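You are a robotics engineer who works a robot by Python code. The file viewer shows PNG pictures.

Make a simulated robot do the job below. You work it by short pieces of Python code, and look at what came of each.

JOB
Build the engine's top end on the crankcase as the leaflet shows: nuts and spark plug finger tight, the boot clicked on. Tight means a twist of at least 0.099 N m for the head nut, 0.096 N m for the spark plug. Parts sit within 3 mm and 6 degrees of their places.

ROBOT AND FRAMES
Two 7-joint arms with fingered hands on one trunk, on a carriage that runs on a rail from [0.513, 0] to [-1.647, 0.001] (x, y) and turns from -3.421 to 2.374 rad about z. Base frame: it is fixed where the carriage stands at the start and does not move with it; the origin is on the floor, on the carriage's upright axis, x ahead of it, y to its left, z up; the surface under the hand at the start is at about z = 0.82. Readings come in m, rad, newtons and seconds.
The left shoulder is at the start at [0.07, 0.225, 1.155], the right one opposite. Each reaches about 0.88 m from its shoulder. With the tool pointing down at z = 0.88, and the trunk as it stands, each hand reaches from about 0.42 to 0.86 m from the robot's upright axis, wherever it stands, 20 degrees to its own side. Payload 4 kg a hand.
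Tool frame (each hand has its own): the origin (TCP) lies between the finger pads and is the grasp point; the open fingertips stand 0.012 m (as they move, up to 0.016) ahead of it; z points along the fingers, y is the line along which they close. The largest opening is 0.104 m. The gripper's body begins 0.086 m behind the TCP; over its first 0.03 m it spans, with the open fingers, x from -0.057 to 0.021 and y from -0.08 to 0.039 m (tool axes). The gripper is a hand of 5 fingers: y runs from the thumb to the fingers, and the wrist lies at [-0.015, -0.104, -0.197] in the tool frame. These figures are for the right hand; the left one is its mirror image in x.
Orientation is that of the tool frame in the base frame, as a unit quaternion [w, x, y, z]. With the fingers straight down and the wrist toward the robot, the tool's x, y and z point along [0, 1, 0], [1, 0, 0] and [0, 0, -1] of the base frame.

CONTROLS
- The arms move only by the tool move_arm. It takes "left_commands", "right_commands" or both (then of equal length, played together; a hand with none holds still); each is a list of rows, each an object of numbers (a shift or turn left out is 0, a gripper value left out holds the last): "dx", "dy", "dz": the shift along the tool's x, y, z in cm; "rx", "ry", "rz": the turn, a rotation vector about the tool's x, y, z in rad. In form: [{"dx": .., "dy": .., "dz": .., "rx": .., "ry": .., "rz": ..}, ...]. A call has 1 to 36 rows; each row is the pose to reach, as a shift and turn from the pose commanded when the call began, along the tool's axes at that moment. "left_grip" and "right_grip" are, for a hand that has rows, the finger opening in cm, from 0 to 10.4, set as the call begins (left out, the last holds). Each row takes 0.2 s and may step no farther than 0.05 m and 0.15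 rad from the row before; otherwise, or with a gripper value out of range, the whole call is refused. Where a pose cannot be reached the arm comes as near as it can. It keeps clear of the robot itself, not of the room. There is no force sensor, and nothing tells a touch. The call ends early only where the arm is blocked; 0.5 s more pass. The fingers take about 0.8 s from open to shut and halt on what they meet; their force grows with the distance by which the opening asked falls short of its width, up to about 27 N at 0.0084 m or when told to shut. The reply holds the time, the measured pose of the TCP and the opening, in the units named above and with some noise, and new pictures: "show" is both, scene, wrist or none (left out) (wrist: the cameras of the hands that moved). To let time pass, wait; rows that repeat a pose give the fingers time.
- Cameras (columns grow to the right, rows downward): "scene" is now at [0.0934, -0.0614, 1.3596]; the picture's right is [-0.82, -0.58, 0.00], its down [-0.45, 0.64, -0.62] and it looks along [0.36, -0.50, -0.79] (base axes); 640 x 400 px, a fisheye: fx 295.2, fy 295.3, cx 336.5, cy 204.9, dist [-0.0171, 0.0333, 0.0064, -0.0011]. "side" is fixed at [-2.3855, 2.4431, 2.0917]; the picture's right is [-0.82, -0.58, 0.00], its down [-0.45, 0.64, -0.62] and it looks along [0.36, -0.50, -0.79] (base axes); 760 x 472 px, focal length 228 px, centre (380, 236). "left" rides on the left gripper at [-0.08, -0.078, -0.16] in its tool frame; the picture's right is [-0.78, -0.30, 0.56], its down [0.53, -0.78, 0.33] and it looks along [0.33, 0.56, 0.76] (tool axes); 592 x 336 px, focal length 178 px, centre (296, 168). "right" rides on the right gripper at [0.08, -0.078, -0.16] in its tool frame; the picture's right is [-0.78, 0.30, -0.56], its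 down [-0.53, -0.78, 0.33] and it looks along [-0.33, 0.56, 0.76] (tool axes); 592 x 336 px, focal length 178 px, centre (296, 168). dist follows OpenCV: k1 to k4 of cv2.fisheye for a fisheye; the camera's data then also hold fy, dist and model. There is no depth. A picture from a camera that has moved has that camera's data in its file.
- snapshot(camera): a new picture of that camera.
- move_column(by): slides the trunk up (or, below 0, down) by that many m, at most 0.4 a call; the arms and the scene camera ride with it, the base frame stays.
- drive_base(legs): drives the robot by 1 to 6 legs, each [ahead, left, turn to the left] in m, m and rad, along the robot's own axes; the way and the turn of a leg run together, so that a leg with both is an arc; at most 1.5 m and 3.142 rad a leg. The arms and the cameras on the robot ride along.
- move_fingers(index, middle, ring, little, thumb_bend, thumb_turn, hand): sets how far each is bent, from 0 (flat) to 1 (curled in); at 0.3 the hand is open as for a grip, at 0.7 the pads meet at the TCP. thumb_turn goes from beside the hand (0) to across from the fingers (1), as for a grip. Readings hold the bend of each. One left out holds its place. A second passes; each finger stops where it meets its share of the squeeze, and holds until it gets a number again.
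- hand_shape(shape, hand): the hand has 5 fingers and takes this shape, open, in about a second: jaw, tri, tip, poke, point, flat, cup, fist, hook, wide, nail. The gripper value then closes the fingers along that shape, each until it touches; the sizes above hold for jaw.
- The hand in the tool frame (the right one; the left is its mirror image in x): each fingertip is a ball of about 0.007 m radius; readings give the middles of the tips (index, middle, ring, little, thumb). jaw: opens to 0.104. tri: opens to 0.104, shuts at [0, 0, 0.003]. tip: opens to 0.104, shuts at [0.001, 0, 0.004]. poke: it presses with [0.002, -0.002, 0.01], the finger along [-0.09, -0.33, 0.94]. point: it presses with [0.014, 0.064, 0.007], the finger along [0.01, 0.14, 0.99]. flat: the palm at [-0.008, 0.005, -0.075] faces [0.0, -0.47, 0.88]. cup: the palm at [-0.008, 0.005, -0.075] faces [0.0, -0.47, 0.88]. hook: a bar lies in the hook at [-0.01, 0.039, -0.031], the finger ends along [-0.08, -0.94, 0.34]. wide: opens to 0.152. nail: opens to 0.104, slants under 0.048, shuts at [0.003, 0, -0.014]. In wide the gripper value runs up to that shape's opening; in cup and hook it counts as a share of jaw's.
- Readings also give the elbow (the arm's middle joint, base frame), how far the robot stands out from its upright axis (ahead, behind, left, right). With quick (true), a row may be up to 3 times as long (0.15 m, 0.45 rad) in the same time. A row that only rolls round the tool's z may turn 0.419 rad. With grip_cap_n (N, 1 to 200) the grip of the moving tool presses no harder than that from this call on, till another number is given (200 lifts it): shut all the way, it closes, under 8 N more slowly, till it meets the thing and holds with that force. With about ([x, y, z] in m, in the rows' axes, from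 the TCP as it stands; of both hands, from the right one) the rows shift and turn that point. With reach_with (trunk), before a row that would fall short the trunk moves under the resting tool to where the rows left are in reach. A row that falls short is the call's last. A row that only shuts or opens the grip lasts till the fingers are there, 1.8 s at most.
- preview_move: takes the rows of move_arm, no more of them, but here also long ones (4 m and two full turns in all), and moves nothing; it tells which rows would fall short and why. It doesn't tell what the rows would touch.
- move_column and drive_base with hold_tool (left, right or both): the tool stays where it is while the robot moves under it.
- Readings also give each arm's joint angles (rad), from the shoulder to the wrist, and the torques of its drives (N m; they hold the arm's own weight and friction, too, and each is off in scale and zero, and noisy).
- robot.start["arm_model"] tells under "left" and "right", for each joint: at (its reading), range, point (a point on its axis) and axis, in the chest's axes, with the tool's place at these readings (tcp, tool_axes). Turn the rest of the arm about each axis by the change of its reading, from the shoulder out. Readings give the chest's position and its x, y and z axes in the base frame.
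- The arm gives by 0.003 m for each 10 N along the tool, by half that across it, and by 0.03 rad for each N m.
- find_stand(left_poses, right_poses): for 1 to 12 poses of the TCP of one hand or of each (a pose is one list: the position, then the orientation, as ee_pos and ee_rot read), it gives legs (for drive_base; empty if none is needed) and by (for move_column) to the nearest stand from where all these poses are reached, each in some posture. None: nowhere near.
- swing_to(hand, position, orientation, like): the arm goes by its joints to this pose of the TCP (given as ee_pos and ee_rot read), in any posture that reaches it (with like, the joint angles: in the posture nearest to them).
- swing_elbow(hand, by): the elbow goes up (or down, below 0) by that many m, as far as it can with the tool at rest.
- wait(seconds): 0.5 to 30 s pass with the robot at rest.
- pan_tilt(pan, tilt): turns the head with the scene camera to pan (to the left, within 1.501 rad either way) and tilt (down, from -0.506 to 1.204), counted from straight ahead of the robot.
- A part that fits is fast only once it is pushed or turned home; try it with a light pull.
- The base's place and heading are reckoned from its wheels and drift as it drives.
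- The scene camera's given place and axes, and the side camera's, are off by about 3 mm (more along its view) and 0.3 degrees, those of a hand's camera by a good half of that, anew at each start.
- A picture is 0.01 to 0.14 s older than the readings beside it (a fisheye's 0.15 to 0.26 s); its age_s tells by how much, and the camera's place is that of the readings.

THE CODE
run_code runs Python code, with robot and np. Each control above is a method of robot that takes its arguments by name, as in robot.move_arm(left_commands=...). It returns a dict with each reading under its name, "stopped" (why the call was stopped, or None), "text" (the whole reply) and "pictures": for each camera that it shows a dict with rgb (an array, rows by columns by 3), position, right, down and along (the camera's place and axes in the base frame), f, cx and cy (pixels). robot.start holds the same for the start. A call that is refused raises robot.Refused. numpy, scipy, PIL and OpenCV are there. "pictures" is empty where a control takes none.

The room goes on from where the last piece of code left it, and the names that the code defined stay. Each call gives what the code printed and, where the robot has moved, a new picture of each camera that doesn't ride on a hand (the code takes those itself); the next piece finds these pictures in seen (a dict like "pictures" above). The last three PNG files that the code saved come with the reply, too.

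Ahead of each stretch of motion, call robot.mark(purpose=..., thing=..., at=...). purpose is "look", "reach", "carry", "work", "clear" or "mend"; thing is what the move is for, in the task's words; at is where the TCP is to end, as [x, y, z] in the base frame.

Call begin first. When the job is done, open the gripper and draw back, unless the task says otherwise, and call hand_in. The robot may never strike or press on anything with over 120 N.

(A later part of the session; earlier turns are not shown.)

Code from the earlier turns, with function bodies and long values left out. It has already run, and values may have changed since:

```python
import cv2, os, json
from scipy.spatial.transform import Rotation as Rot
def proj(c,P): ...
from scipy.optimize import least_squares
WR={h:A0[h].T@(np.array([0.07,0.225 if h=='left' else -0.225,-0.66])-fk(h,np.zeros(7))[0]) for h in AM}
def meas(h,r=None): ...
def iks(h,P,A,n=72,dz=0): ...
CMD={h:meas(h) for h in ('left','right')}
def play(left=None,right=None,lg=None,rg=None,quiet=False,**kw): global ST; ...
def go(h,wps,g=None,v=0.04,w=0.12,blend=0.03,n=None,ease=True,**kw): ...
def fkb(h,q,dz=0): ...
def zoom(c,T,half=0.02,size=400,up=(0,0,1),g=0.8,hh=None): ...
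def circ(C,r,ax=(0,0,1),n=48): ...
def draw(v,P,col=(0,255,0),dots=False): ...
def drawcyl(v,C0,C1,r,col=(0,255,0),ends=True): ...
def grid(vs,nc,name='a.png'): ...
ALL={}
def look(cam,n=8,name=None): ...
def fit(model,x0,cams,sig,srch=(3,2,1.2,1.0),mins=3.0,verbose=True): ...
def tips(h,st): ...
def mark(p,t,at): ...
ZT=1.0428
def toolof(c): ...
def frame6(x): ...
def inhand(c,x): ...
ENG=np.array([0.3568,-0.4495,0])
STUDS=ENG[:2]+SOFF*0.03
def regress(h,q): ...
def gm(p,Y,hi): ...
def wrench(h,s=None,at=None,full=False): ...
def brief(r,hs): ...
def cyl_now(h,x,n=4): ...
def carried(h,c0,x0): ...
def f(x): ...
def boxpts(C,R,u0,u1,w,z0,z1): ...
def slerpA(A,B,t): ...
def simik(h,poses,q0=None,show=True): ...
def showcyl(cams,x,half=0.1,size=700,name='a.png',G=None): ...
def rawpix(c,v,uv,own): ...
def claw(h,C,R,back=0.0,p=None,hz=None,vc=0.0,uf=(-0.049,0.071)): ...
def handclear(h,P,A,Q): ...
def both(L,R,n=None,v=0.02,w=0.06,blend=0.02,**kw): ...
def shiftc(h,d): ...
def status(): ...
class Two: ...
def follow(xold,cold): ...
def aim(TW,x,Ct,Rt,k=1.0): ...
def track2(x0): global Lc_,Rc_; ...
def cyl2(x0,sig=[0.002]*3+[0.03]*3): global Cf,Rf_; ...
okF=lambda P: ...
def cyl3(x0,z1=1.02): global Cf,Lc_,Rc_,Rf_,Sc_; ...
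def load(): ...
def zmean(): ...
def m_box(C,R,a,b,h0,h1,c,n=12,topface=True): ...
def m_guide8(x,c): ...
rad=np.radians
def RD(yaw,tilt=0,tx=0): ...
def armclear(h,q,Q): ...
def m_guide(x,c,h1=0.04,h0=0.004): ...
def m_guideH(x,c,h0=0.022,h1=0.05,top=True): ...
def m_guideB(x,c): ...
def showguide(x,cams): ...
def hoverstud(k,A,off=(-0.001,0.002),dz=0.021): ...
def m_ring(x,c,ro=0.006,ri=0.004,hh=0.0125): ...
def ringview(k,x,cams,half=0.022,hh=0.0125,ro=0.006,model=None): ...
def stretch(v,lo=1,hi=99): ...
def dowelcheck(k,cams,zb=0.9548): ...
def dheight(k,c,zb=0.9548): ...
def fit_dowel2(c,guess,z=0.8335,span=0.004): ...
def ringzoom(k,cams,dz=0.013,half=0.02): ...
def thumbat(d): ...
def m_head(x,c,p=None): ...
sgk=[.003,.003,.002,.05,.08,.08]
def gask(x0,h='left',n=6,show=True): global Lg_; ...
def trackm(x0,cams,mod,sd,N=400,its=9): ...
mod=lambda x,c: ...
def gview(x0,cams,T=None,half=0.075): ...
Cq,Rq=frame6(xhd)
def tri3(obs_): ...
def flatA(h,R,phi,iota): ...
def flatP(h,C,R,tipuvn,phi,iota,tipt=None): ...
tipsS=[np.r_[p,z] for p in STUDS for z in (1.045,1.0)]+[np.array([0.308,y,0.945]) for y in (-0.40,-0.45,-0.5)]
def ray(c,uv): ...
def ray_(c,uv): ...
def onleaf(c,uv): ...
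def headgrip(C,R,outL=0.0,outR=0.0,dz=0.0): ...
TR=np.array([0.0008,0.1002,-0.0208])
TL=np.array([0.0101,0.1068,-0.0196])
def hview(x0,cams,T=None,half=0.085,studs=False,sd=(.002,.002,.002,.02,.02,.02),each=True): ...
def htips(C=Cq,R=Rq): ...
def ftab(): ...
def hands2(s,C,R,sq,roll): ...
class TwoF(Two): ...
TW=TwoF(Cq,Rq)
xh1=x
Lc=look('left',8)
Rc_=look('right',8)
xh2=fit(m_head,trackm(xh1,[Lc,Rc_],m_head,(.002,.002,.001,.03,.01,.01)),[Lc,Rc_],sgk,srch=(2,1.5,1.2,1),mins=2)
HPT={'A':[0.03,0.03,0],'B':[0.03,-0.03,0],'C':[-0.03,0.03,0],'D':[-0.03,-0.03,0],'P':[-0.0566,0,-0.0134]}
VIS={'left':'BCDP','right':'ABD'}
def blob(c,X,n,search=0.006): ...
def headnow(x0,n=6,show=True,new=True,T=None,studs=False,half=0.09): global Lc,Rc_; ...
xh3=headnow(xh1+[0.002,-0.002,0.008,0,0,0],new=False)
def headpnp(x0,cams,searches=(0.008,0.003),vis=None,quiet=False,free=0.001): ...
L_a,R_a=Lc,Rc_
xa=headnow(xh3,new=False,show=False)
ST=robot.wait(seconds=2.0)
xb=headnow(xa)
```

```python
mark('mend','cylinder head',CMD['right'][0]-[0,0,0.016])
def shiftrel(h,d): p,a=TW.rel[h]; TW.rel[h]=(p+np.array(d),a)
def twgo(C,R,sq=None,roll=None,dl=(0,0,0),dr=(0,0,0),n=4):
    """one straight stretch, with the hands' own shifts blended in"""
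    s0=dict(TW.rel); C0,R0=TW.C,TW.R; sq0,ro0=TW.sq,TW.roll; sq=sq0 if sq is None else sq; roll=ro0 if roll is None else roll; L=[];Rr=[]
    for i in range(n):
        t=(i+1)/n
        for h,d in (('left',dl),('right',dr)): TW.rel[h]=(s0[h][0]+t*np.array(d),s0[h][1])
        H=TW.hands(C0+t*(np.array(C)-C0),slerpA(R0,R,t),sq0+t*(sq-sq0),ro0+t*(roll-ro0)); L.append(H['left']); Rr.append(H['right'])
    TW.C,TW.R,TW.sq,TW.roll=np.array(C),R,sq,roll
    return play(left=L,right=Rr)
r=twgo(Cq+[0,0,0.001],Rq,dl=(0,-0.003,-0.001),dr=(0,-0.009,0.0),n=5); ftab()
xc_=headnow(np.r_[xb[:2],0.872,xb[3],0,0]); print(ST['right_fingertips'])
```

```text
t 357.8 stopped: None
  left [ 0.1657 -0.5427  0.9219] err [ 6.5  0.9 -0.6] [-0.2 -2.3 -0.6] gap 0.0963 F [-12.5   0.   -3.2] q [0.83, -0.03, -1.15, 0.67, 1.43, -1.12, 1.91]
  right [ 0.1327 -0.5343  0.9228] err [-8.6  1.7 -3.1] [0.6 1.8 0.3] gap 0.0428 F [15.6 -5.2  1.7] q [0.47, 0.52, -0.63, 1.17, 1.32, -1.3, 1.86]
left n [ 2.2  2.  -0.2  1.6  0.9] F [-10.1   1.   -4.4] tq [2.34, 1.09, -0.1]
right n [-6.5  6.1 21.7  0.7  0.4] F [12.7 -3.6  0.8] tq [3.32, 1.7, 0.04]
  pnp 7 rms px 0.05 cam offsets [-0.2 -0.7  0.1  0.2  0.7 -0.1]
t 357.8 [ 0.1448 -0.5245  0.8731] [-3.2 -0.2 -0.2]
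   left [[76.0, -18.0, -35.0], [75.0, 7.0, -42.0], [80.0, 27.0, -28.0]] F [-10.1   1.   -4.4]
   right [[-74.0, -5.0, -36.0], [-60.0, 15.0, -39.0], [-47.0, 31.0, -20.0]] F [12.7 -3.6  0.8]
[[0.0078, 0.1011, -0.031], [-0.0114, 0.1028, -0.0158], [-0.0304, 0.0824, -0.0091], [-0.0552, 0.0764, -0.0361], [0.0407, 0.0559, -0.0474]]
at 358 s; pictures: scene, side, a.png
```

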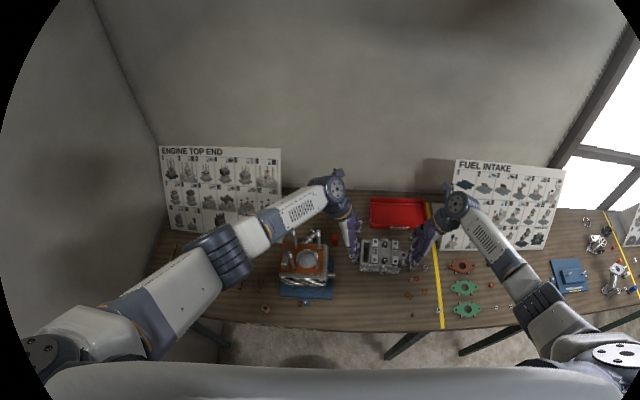

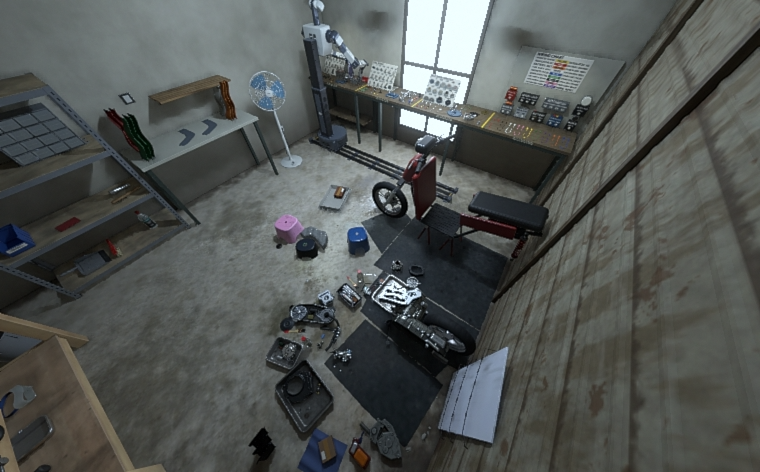

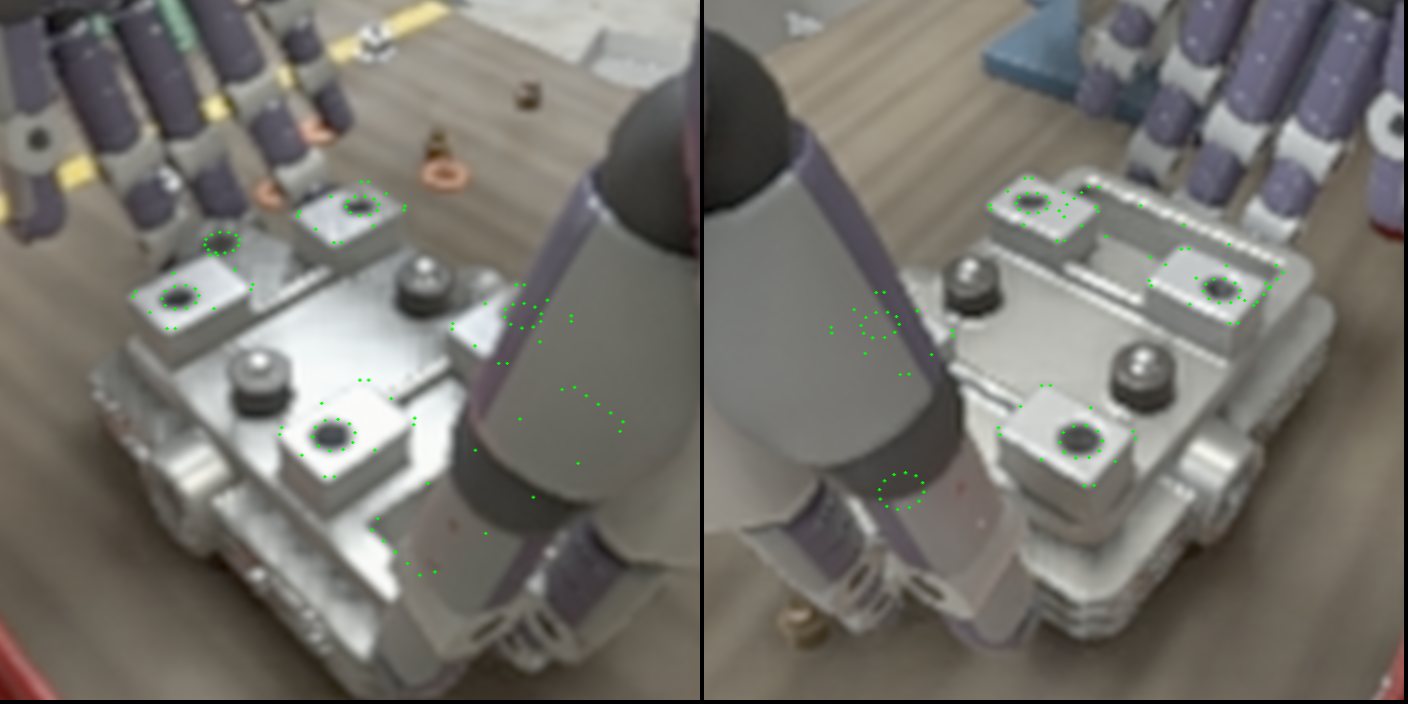

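```python
H=TW.hands(Cq,Rq,0.026,8.5); P,A=H['left']; P=P+Rq@[-0.012,0,0]
print('clear',round(min(handclear('left',P+Rq@[0.012,0,0],A,Q) for Q in tipsS),3),'wrist',(P+A@WR['left']).round(3)); P,A=H['right']; print('right cam',(P+A@[0.08,-0.078,-0.16]).round(3),'wrist',(P+A@WR['right']).round(3))
r=twgo(Cq+[0,0,0.001],Rq,sq=0.024,roll=7.0,dl=(-0.009,0,0.001),dr=(0,0.001,0.0),n=5); ftab()
xc_=headnow(xc_); print(ST['left_fingertips'],ST['right_fingertips'])
```

```text
clear 0.032 wrist [ 0.322 -0.567  1.068]
right cam [-0.007 -0.622  1.026] wrist [-0.034 -0.531  1.072]
t 359.4 stopped: None
  left [ 0.1646 -0.5428  0.924 ] err [11.8  0.3 -2.8] [-0.2 -3.8 -0.6] gap 0.0 F [-21.   -0.8  -2.5] q [0.84, -0.02, -1.18, 0.66, 1.51, -1.1, 1.87]
  right [ 0.1312 -0.5338  0.9247] err [-7.8  1.  -4.4] [0.5 2.8 0.6] gap 0.0452 F [17.1 -4.3  2.3] q [0.46, 0.52, -0.6, 1.14, 1.37, -1.3, 1.8]
left n [-1.  -2.   0.3  1.6  0.9] F [-17.2   0.7  -4.4] tq [3.63, 1.72, -0.17]
right n [-7.8  4.7 21.3  0.7  0.4] F [14.4 -3.5  0.1] tq [3.77, 1.45, -0.08]
  pnp 7 rms px 0.09 cam offsets [-1.1 -0.8 -0.2  1.1  0.8  0.2]
t 359.4 [ 0.1441 -0.5257  0.8725] [-2.7  0.1 -0. ]
   left [[75.0, -17.0, -35.0], [75.0, 8.0, -43.0], [75.0, 28.0, -30.0]] F [-17.2   0.7  -4.4]
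   right [[-71.0, 1.0, -37.0], [-57.0, 16.0, -40.0], [-44.0, 33.0, -20.0]] F [14.4 -3.5  0.1]
[[-0.012, 0.0977, -0.0266], [0.0115, 0.1082, -0.0222], [0.0327, 0.0992, -0.0244], [0.0548, 0.0756, -0.0355], [-0.0395, 0.0559, -0.0468]] [[0.004, 0.1022, -0.0319], [-0.0109, 0.1033, -0.0172], [-0.0308, 0.0831, -0.0091], [-0.0552, 0.0764, -0.0361], [0.0407, 0.0559, -0.0474]]
at 359 s; pictures: scene, side, a.png
```

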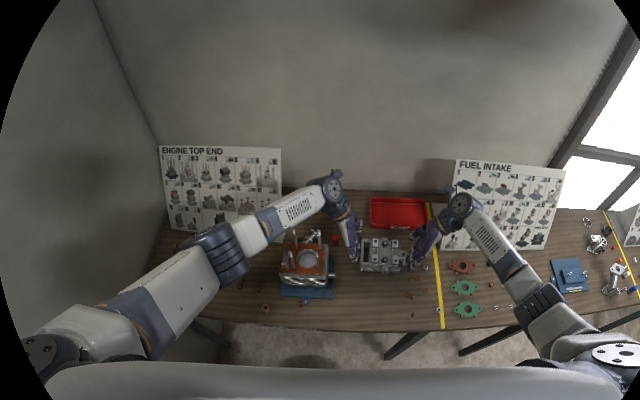

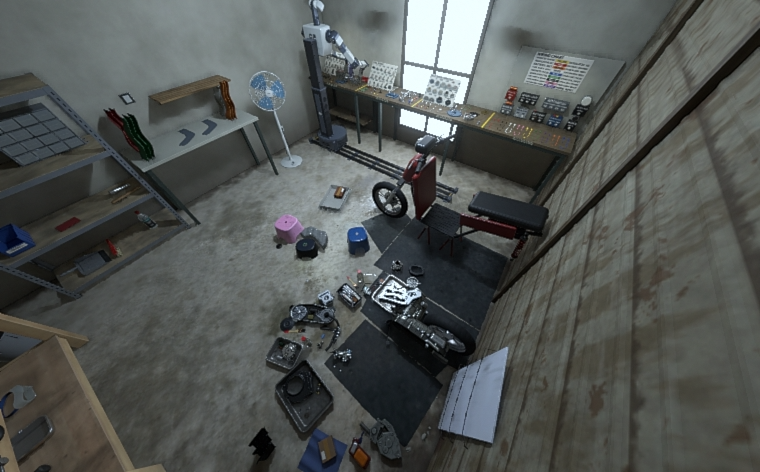

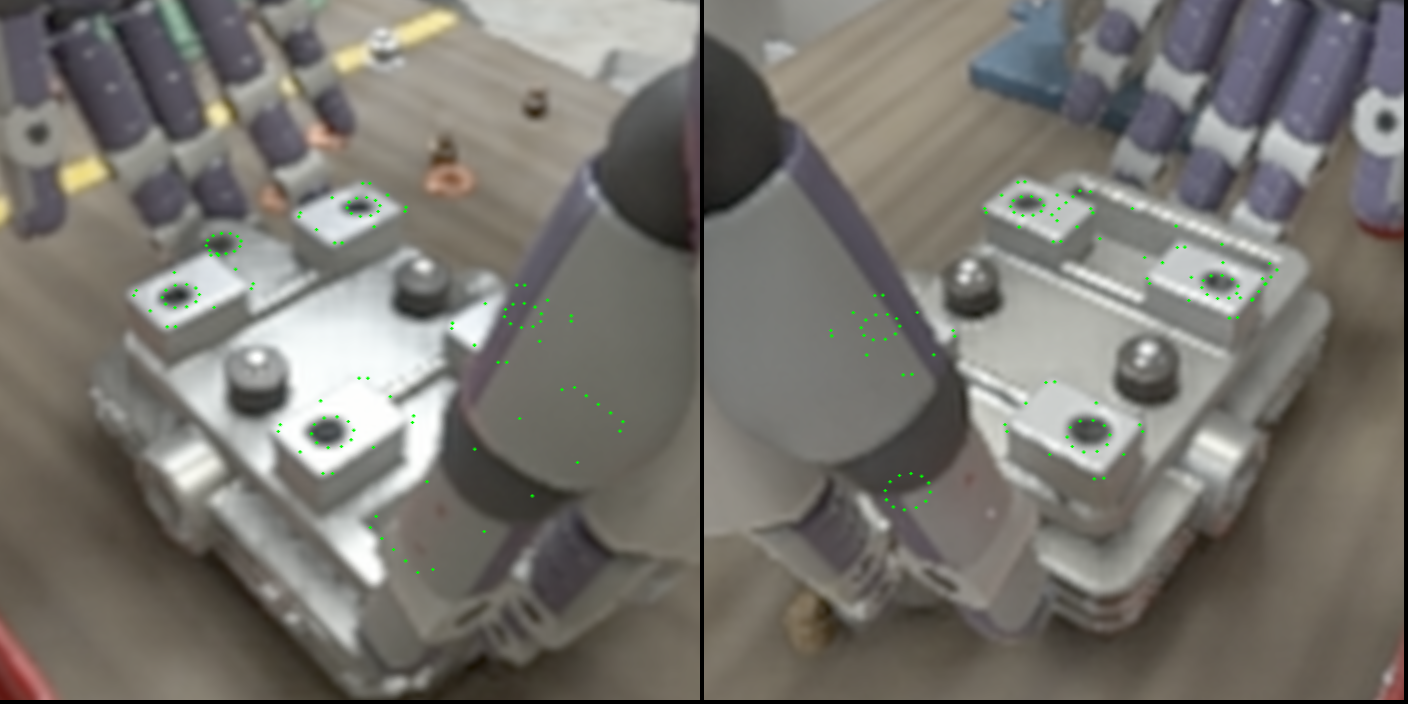

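```python
ST=robot.move_fingers(index=0.0,hand='right'); ftab(); xc_=headnow(xc_,show=False); print(ST['right_fingertips'])
```

```text
left n [0.7 2.3 1.6 1.6 0.9] F [-17.3  -0.6  -2.6] tq [3.74, 1.89, -0.35]
right n [-5.6 11.2 33.2  0.7  0.4] F [16.1 -0.6  0.1] tq [4.39, 0.65, -0.08]
  pnp 6 rms px 1.08 cam offsets [ 0.2  1.3 -0.4 -0.2 -1.3  0.4]
t 360.7 [ 0.1393 -0.5306  0.8743] [1.2 2.8 3.9]
   left [[78.0, -18.0, -31.0], [78.0, 6.0, -38.0], [81.0, 25.0, -28.0]] F [-17.3  -0.6  -2.6]
   right [[-63.0, 6.0, -41.0], [-44.0, 15.0, -42.0], [-27.0, 41.0, -14.0]] F [16.1 -0.6  0.1]
[[0.0044, 0.1012, -0.03], [-0.006, 0.0992, -0.012], [-0.0352, 0.0711, -0.0021], [-0.0552, 0.0764, -0.0361], [0.0407, 0.0559, -0.0474]]
at 361 s; pictures: scene, side
```

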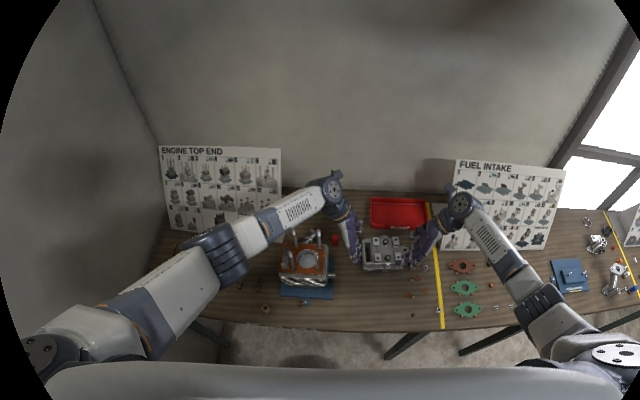

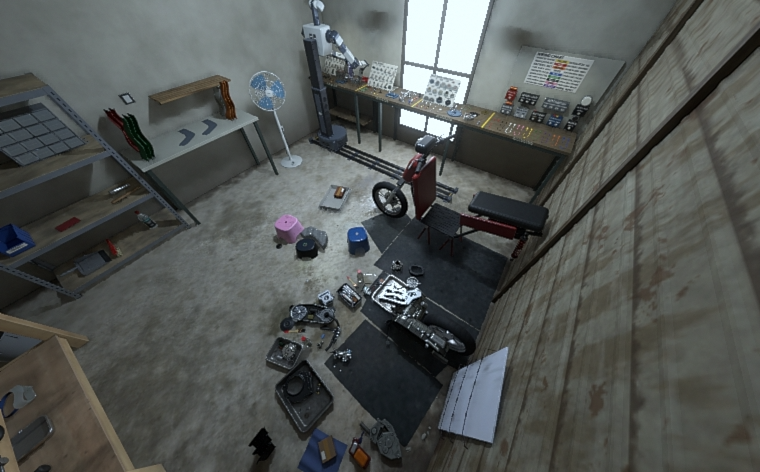

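```python
x0=np.array([0.139,-0.531,0.872,rad(4),0,0]); xc_=headnow(x0,new=False); xc_=headnow(xc_,new=False,half=0.11); S=look('scene',8); grid([zoom(S,xc_[:3]+[0,0,0.0],0.16,700)],1,'b.png'); print(ST['right_bend'])
```

```text
pnp 7 rms px 0.07 cam offsets [-0.4 -0.8 -0.4  0.4  0.8  0.4]
t 360.7 [ 0.1392 -0.533   0.8723] [ 4.2  0.  -0.1]
   left [[75.0, -18.0, -35.0], [76.0, 6.0, -41.0], [81.0, 25.0, -30.0]] F [-17.3  -0.6  -2.6]
   right [[-65.0, 14.0, -34.0], [-46.0, 22.0, -36.0], [-25.0, 45.0, -8.0]] F [16.1 -0.6  0.1]
  pnp 7 rms px 0.06 cam offsets [-0.5 -0.8 -0.3  0.5  0.8  0.3]
t 360.7 [ 0.1393 -0.5331  0.8723] [ 4.2  0.1 -0.1]
   left [[75.0, -17.0, -35.0], [75.0, 6.0, -41.0], [81.0, 25.0, -30.0]] F [-17.3  -0.6  -2.6]
   right [[-65.0, 14.0, -34.0], [-46.0, 22.0, -36.0], [-25.0, 45.0, -8.0]] F [16.1 -0.6  0.1]
[0.0, 0.05, 0.21, 0.0, 0.71, 0.02]
at 361 s; pictures: a.png, b.png
```

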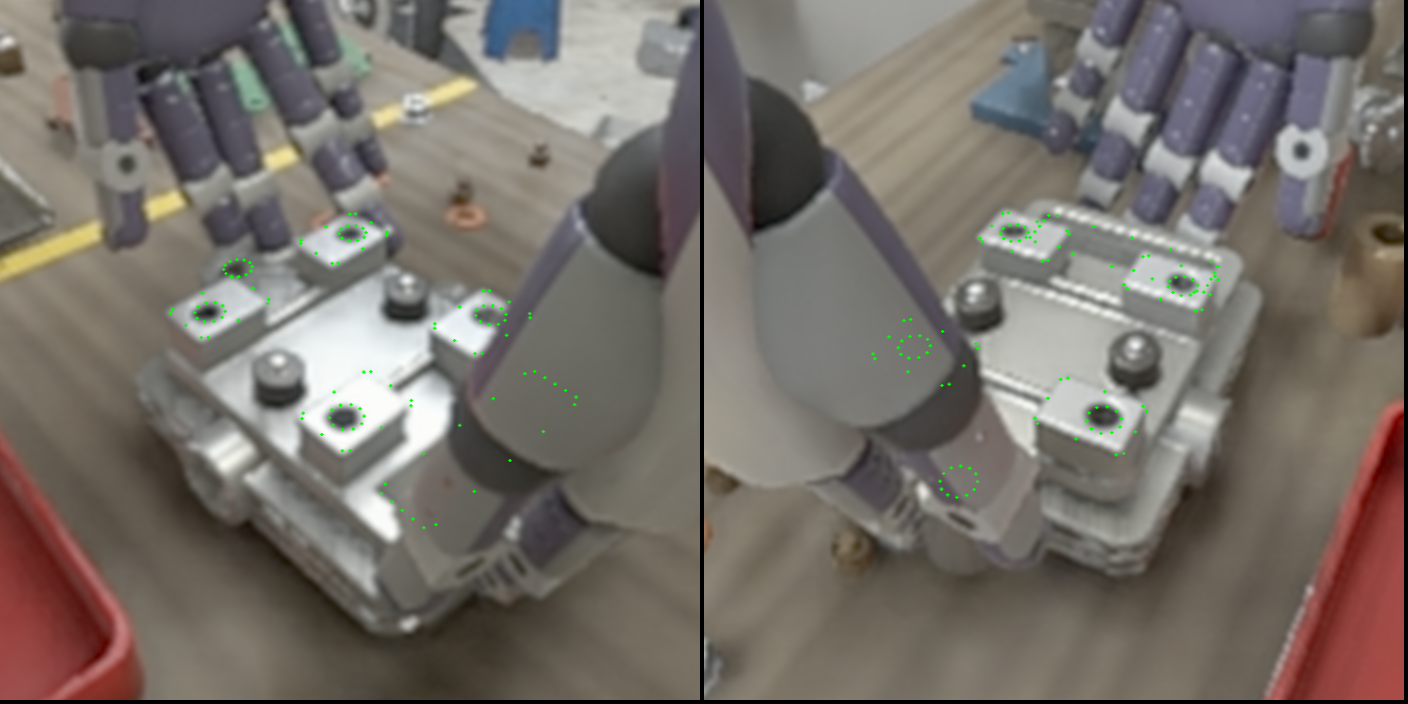

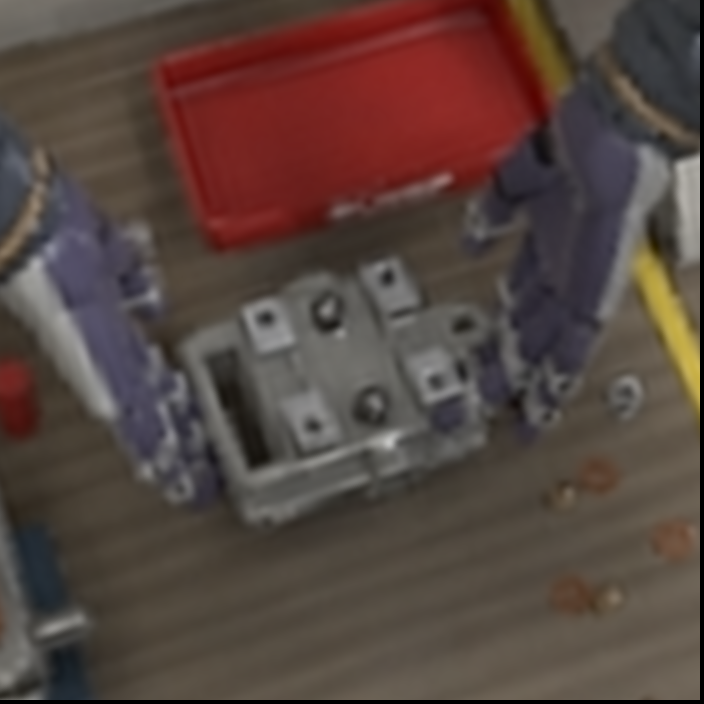

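```python
C2,R2=frame6(np.r_[xc_[:2],0.872,xc_[3],0,0])
TRF=np.array([-0.0099,0.0955,-0.023])
def forkgrip(C,R,outL=0.0,outR=0.0,dzL=0.0,dzR=0.0,iL=9,iR=13):
    return flatP('left',C,R,[0.077+outL,0.002,-0.0415+dzL],-9,iL,TL),flatP('right',C,R,[-0.049-outR,0,-0.040+dzR],0,iR,TRF)
Pm,Am=meas('right')
Lrel=forkgrip(C2,R2,0.0,0)[0]; print(len(iks('left',*Lrel)),np.linalg.norm(Lrel[0]+Lrel[1]@WR['left']-fkb('left',ST['left_joint angles'])[2][1]))
r=both([Lrel],[(Pm+[-0.004,0,0.003],Am)],n=3)
ST=robot.move_fingers(middle=0.0,ring=0.0,hand='right'); xc_=headnow(xc_,show=False)
C2,R2=frame6(np.r_[xc_[:2],0.872,xc_[3],0,0]); Rup=forkgrip(C2,R2,0,0.007,0,0.05)[1]
P,A=CMD['right']; print(Rup[0],'cam',(Rup[0]+Rup[1]@[0.08,-0.078,-0.16]).round(3))
r=go('right',[(P+[-0.004,0,0.032],A),Rup],v=0.015,w=0.06,blend=0.008,n=6)
ST=robot.move_fingers(middle=0.9,hand='right'); xc_=headnow(xc_); print(ST['right_fingertips'])
```

```text
64 0.6254198385201707
t 362.1 stopped: None
  left [ 0.1676 -0.5506  0.921 ] err [ 3.2  3.5 -1.3] [ 0.1 -1.  -0.5] gap 0.0959 F [-7.1 -0.4  0.8] q [0.82, 0.04, -1.22, 0.81, 1.42, -1.01, 2.14]
  right [ 0.1236 -0.5366  0.9275] err [-2.  -1.3 -2.1] [-0.1  0.5  0.1] gap 0.0406 F [ 4.  -1.2  0.6] q [0.46, 0.54, -0.6, 1.17, 1.36, -1.3, 1.81]
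  pnp 1 rms px 0.00 cam offsets [-0. -0. -0.  0.  0.  0.]
t 363.4 [ 0.1375 -0.5385  0.8711] [2.9 0.3 0.1]
   left [[79.0, -11.0, -30.0], [77.0, 14.0, -37.0], [75.0, 32.0, -24.0]] F [-1.  -0.2 -1.3]
   right [[-69.0, 7.0, -32.0], [-57.0, 26.0, -37.0], [-55.0, 52.0, -24.0]] F [ 0.4 -0.4 -0.7]
[ 0.1291 -0.5488  0.9682] cam [-0.001 -0.636  1.085]
t 365.1 stopped: None
  right [ 0.1294 -0.5502  0.9678] err [ 0.3 -1.4 -0.4] [-0.2 -0.2  0. ] gap 0.0392 F [ 0.1 -0.  -0.2] q [0.48, 0.56, -0.58, 1.23, 1.38, -1.32, 1.7]
  pnp 7 rms px 0.09 cam offsets [-1.  -1.   0.3  1.   0.9 -0.3]
t 366.4 [ 0.1378 -0.5422  0.8731] [ 9.1 -0.3 -0.4]
   left [[78.0, -15.0, -33.0], [79.0, 9.0, -39.0], [78.0, 28.0, -27.0]] F [-0.3  0.  -0.7]
   right [[-59.0, -13.0, 9.0], [-12.0, 6.0, 43.0], [-53.0, 32.0, 7.0]] F [ 0.  -0.1 -0.3]
[[0.0118, 0.0956, -0.0247], [-0.0127, 0.0511, 0.009], [-0.0334, 0.097, -0.0229], [-0.0552, 0.0764, -0.0361], [0.0412, 0.0562, -0.047]]
at 366 s; pictures: scene, side, a.png
```

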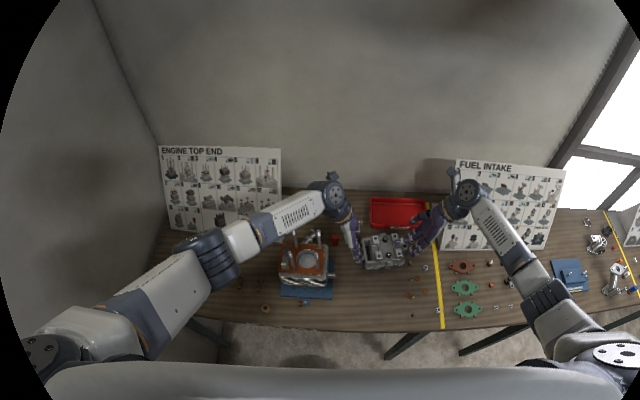

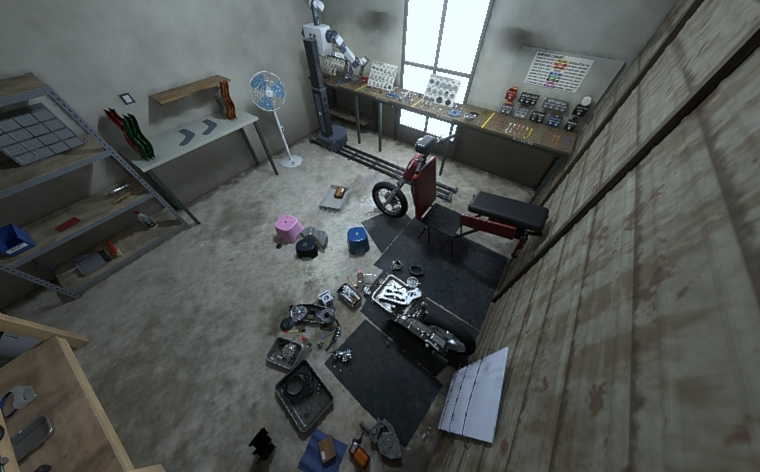

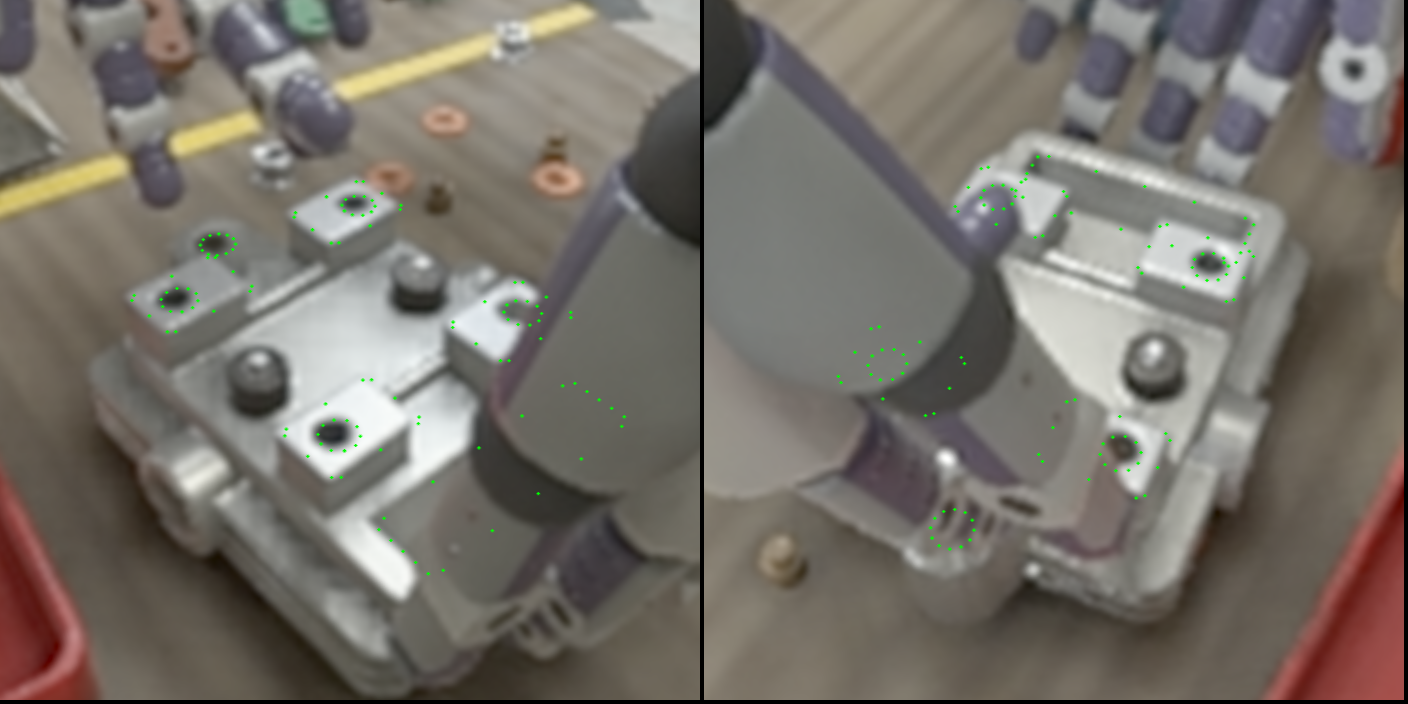

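```python
C2,R2=frame6(np.r_[xc_[:2]+[0.0,0.0],0.872,xc_[3],0,0])
GL,GR=forkgrip(C2,R2,0.001,0.006); _,GR1=forkgrip(C2,R2,0,0.009,0,0.043); _,GR2=forkgrip(C2,R2,0,0.008,0,0.02)
print('clear',round(min(handclear('left',*GL,Q) for Q in tipsS),3),'wrist',(GL[0]+GL[1]@WR['left']).round(3),'cam',(GR[0]+GR[1]@[0.08,-0.078,-0.16]).round(3))
mark('reach','cylinder head',GR[0])
GLc=(GL[0]+[0,-0.003,0],GL[1])
r=both([GLc],[GR1,GR2,GR],v=0.012,w=0.04,blend=0.006,n=9); ftab()
xc_=headnow(xc_); print(ST['right_fingertips'],ST['right_bend'])
```

```text
clear 0.027 wrist [ 0.318 -0.547  1.086] cam [ 0.012 -0.653  1.035]
t 368.8 stopped: None
  left [ 0.1656 -0.5614  0.9223] err [0.  2.4 0. ] [-0.1 -0.3 -0.6] gap 0.0001 F [-0.8 -0.3  0.3] q [0.82, 0.05, -1.24, 0.83, 1.42, -0.95, 2.22]
  right [ 0.1333 -0.5535  0.9185] err [ 1.8 -0.3  0.3] [-0.1 -0.1  0.2] gap 0.0388 F [-0.4 -0.1 -0.2] q [0.56, 0.44, -0.62, 0.94, 1.37, -1.32, 1.44]
left n [2.5 0.7 1.3 1.6 0.9] F [-0.7 -0.5 -0.1] tq [0.61, 0.6, -0.11]
right n [ 1.7 46.5  2.6  0.7  0.6] F [-0.5 -0.1  0. ] tq [0.53, 0.01, 0.17]
  pnp 6 rms px 0.13 cam offsets [-0.5 -0.7 -0.7  0.5  0.7  0.7]
t 368.8 [ 0.1383 -0.5419  0.8719] [ 9.3  0.6 -0.2]
   left [[78.0, -23.0, -33.0], [78.0, 1.0, -41.0], [79.0, 21.0, -28.0]] F [-0.7 -0.5 -0.1]
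   right [[-56.0, -23.0, -39.0], [-35.0, -1.0, 71.0], [-54.0, 22.0, -41.0]] F [-0.5 -0.1  0. ]
[[0.0118, 0.0956, -0.0247], [-0.0089, -0.0161, -0.0335], [-0.0334, 0.097, -0.0229], [-0.0552, 0.0764, -0.0361], [0.0412, 0.0562, -0.047]] [0.0, 0.87, 0.0, 0.0, 0.73, 0.06]
at 369 s; pictures: scene, side, a.png
```

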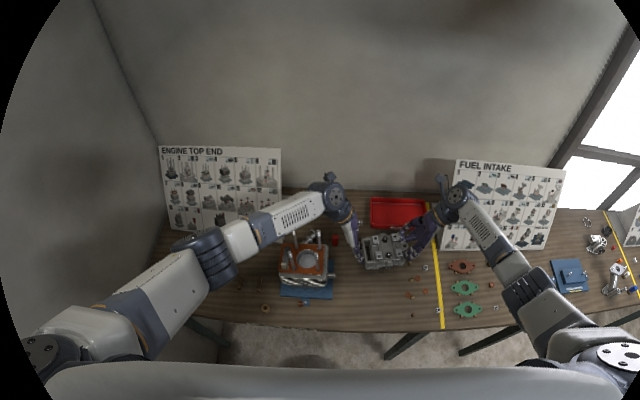

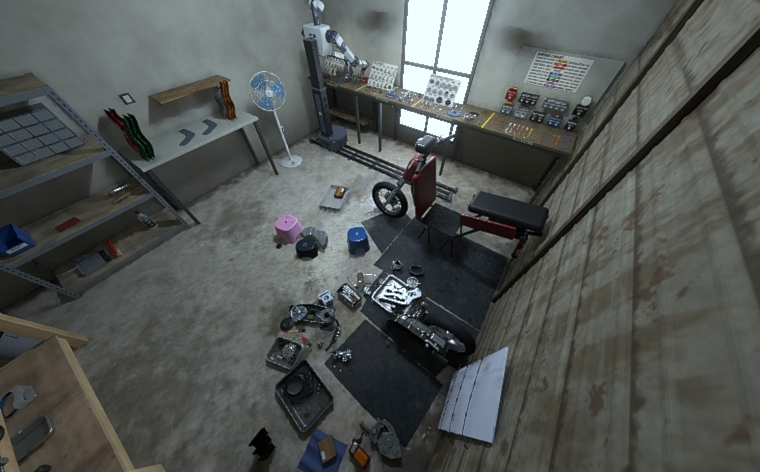

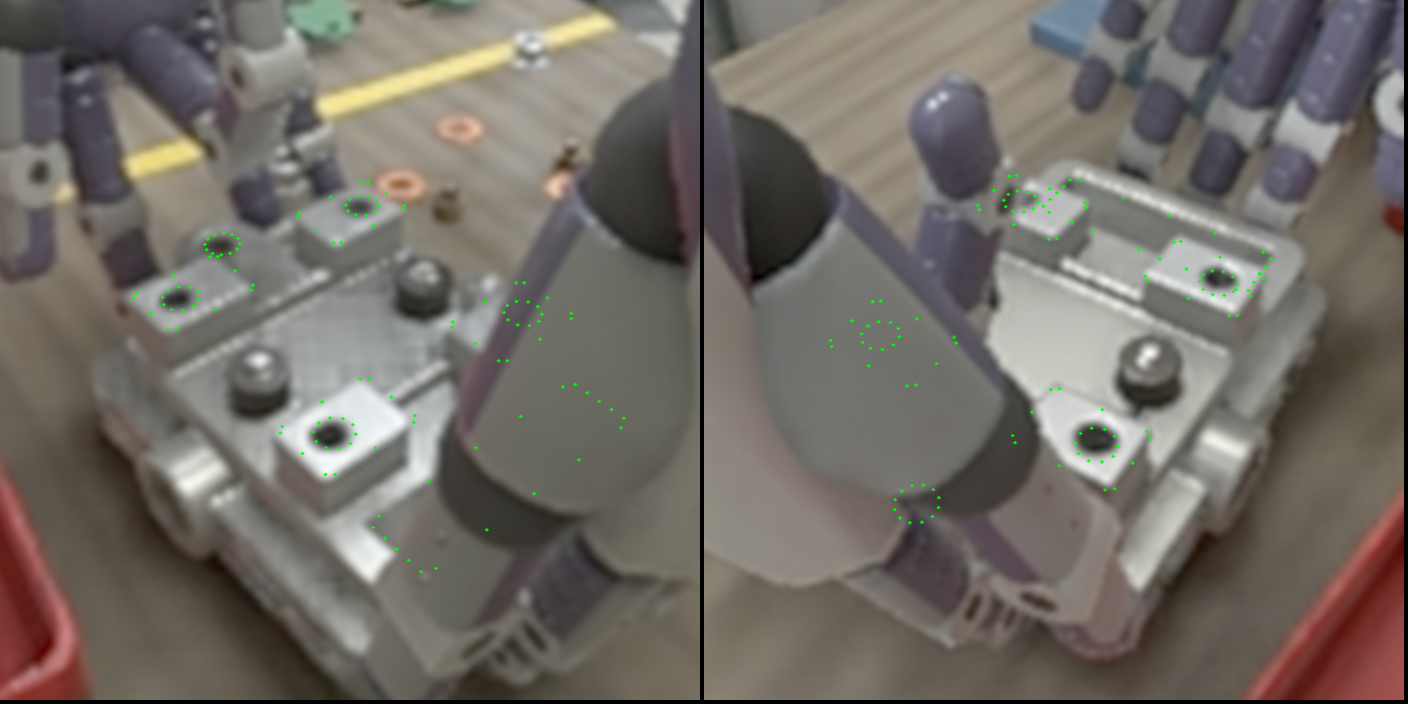

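```python
C2,R2=frame6(np.r_[xc_[:2],0.872,xc_[3],0,0]); TR=TRF.copy()
TW=TwoF(C2,R2); mark('work','cylinder head',CMD['right'][0])
r=twgo(C2,R2,sq=0.013,roll=3.0,dl=(0,0,0),dr=(0.007,0,-0.0005),n=6); ftab()
VIS={'left':'BCDP','right':'BD'}
xc_=headnow(xc_); print(ST['right_fingertips'],ST['right_bend'])
```

```text
t 370.5 stopped: None
  left [ 0.1611 -0.5637  0.9241] err [ 3.5  1.4 -0.8] [ 0.6 -1.8 -0.4] gap 0.0961 F [-9.8 -3.5 -1.7] q [0.82, 0.04, -1.22, 0.8, 1.44, -0.95, 2.18]
  right [ 0.1389 -0.5524  0.9169] err [-7.9 -1.7 -3.2] [-0.3  1.3 -0.2] gap 0.0387 F [11.4  0.7  0.8] q [0.56, 0.43, -0.61, 0.92, 1.38, -1.32, 1.43]
left n [-1.4 -3.2 -1.   1.6  0.9] F [-7.6 -2.  -2.1] tq [1.44, 1.7, -0.13]
right n [ 2.  40.   1.9  0.7  0.6] F [ 9.9  0.4 -1.1] tq [2.76, -0.09, 0.06]
  pnp 6 rms px 0.09 cam offsets [-0.5 -1.2  0.1  0.5  1.2 -0.1]
t 370.5 [ 0.1388 -0.5417  0.872 ] [ 9.2 -0.1 -0.2]
   left [[74.0, -23.0, -34.0], [74.0, 1.0, -41.0], [74.0, 21.0, -28.0]] F [-7.6 -2.  -2.1]
   right [[-48.0, -22.0, -43.0], [-37.0, -2.0, 68.0], [-47.0, 22.0, -44.0]] F [ 9.9  0.4 -1.1]
[[0.012, 0.0962, -0.024], [-0.0082, -0.0142, -0.0399], [-0.0323, 0.0974, -0.0235], [-0.0552, 0.0764, -0.0361], [0.0412, 0.0562, -0.047]] [0.0, 0.9, 0.01, 0.0, 0.73, 0.06]
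at 371 s; pictures: scene, side, a.png
```

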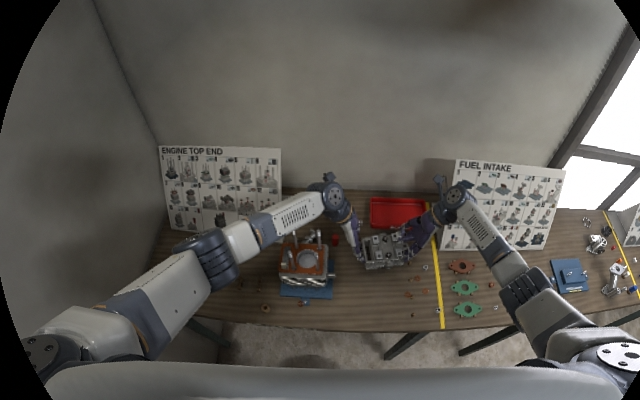

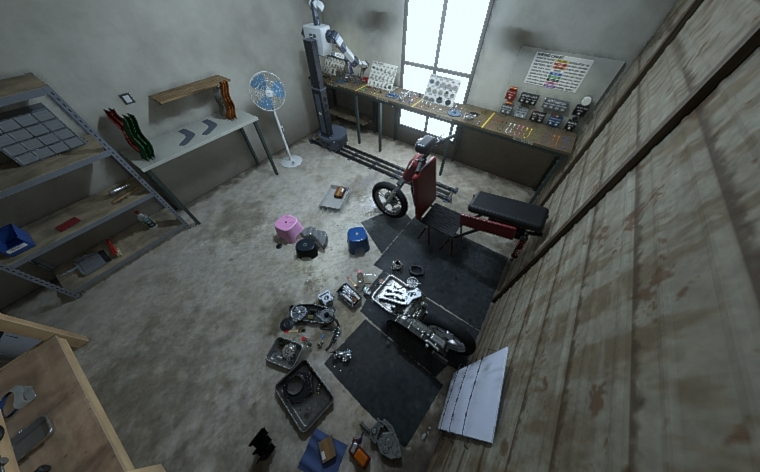

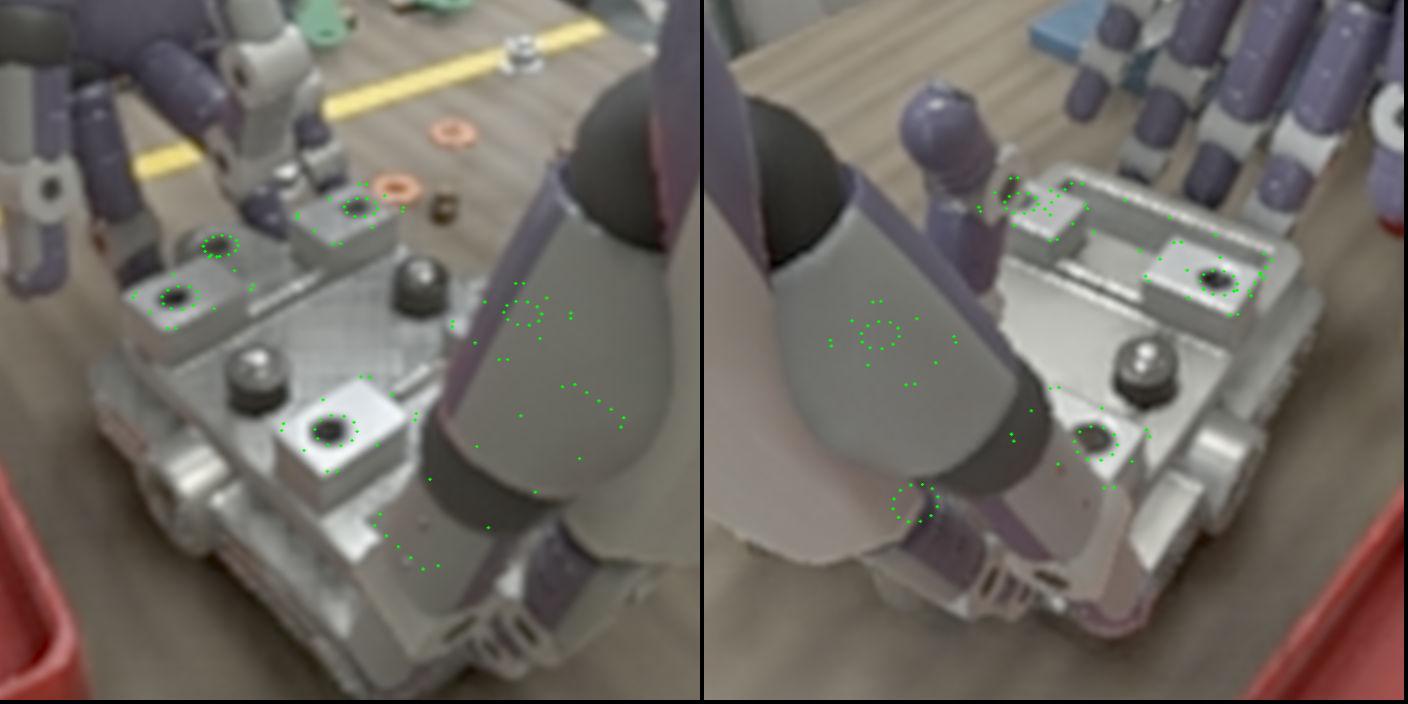

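```python
r=twgo(C2,R2,sq=0.023,roll=5.0,dl=(-0.001,0,0),dr=(0.0,0,0.002),n=4); ftab()
xc_=headnow(xc_,show=False); print(ST['right_fingertips'],ST['right_bend'])
```

```text
t 371.9 stopped: None
  left [ 0.1628 -0.5624  0.9231] err [12.8  3.9 -3.5] [ 0.7 -3.5 -0.4] gap 0.0 F [-20.9  -6.7  -2.5] q [0.81, 0.04, -1.21, 0.79, 1.44, -0.95, 2.17]
  right [ 0.1464 -0.5524  0.923 ] err [-7.2 -2.8 -0.5] [-0.4  2.6  0.2] gap 0.0406 F [16.6  1.4  2.1] q [0.57, 0.43, -0.61, 0.92, 1.39, -1.33, 1.43]
left n [-0.4 -2.  -0.6  1.6  0.9] F [-16.5  -3.6  -3.2] tq [2.77, 2.98, -0.18]
right n [-5.8 40.  -5.6  0.7  0.6] F [14.3  1.6 -0.1] tq [3.92, -0.31, 0.16]
  pnp 5 rms px 0.12 cam offsets [-0.1 -0.5 -0.4  0.1  0.5  0.4]
t 371.9 [ 0.1369 -0.5421  0.8728] [ 8.7  0.1 -0.6]
   left [[77.0, -23.0, -36.0], [76.0, 1.0, -45.0], [77.0, 22.0, -31.0]] F [-16.5  -3.6  -3.2]
   right [[-44.0, -24.0, -42.0], [-27.0, -4.0, 73.0], [-44.0, 21.0, -43.0]] F [14.3  1.6 -0.1]
[[0.0118, 0.1015, -0.03], [-0.0082, -0.0142, -0.0399], [-0.0331, 0.1023, -0.0294], [-0.0552, 0.0764, -0.0361], [0.0412, 0.0562, -0.047]] [0.0, 0.9, 0.0, 0.0, 0.73, 0.06]
at 372 s; pictures: scene, side
```

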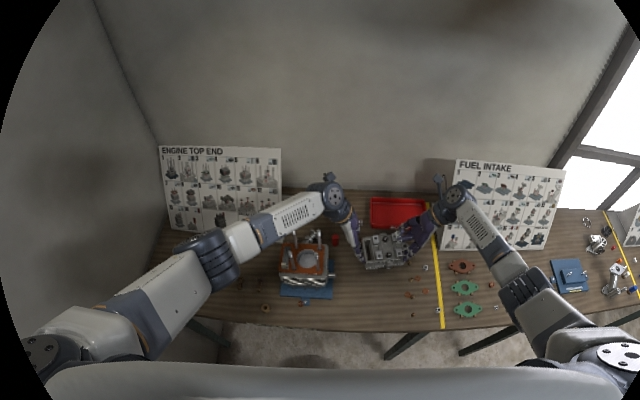

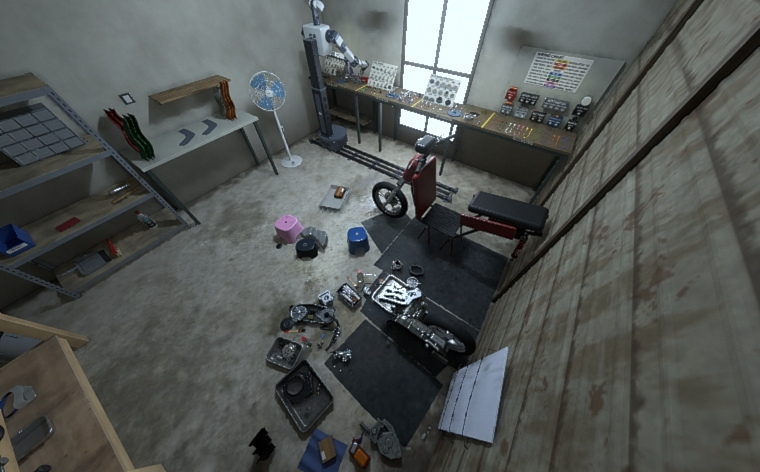

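```python
x_b=xc_.copy(); L_b,R_b=Lc,Rc_
mark('carry','cylinder head',ENG+[-0.01,0,1.16])
r=twgo(C2+[0,0,0.002],R2,sq=0.025,roll=5.5,dr=(0.002,0,0),n=2) if False else None
s0=dict(TW.rel); L=[];Rr=[]
for dz,t in ((0.0,0.6),(0.003,1),(0.009,1),(0.017,1),(0.023,1),(0.025,1)):
    TW.rel['right']=(s0['right'][0]+t*np.array([0.003,0,0]),s0['right'][1]); H=TW.hands(C2+[0,0,dz],R2,0.023+0.0015*t,5+0.5*t); L.append(H['left']); Rr.append(H['right'])
TW.C=C2+[0,0,0.025]; TW.sq=0.0245; TW.roll=5.5
r=play(left=L,right=Rr); ftab()
xc_=headnow(x_b+[0,0,0.018,0,0,0])
def slip(xa,La,Ra,xb):
    for h,(c0,c1) in (('left',(La,Lc)),('right',(Ra,Rc_))):
        p0,R0=inhand(c0,xa); p1,R1_=inhand(c1,xb); A=toolof(c1)[1]; print(h,'slip',(A@(p1-p0)*1000).round(1),np.degrees(A@Rot.from_matrix(R1_@R0.T).as_rotvec()).round(1))
slip(x_b,L_b,R_b,xc_)
```

```text
t 373.6 stopped: None
  left [ 0.1601 -0.5663  0.9462] err [10.7  0.2 -5.8] [ 0.6 -3.2 -0.8] gap 0.096 F [-21.1  -5.4   2.6] q [0.83, 0.07, -1.2, 0.88, 1.43, -0.97, 2.23]
  right [ 0.1451 -0.5521  0.9428] err [-12.1  -3.1  -6. ] [-0.5  2.8  0.1] gap 0.0419 F [19.   3.4  9.8] q [0.55, 0.46, -0.59, 1.02, 1.39, -1.36, 1.49]
left n [3.3 0.9 2.7 1.6 0.9] F [-17.2  -2.8   1.9] tq [3.45, 3.19, -0.17]
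right n [-14.   40.  -12.5   0.    0.6] F [17.2  2.9  7.3] tq [5.53, -0.46, 0.0]
  pnp 5 rms px 0.21 cam offsets [-0.7 -0.2 -0.8  0.7  0.2  0.8]
t 373.6 [ 0.1289 -0.5427  0.8902] [ 7.1 -2.2 -3.6]
   left [[76.0, -23.0, -34.0], [75.0, -0.0, -42.0], [76.0, 20.0, -27.0]] F [-17.2  -2.8   1.9]
   right [[-46.0, -22.0, -40.0], [-17.0, -8.0, 76.0], [-46.0, 23.0, -40.0]] F [17.2  2.9  7.3]
left slip [-5.3  2.5 -4.8] [-2.2 -3.6 -1.3]
right slip [-9.1  0.3 -3. ] [-2.1 -2.6 -1.5]
at 374 s; pictures: scene, side, a.png
```

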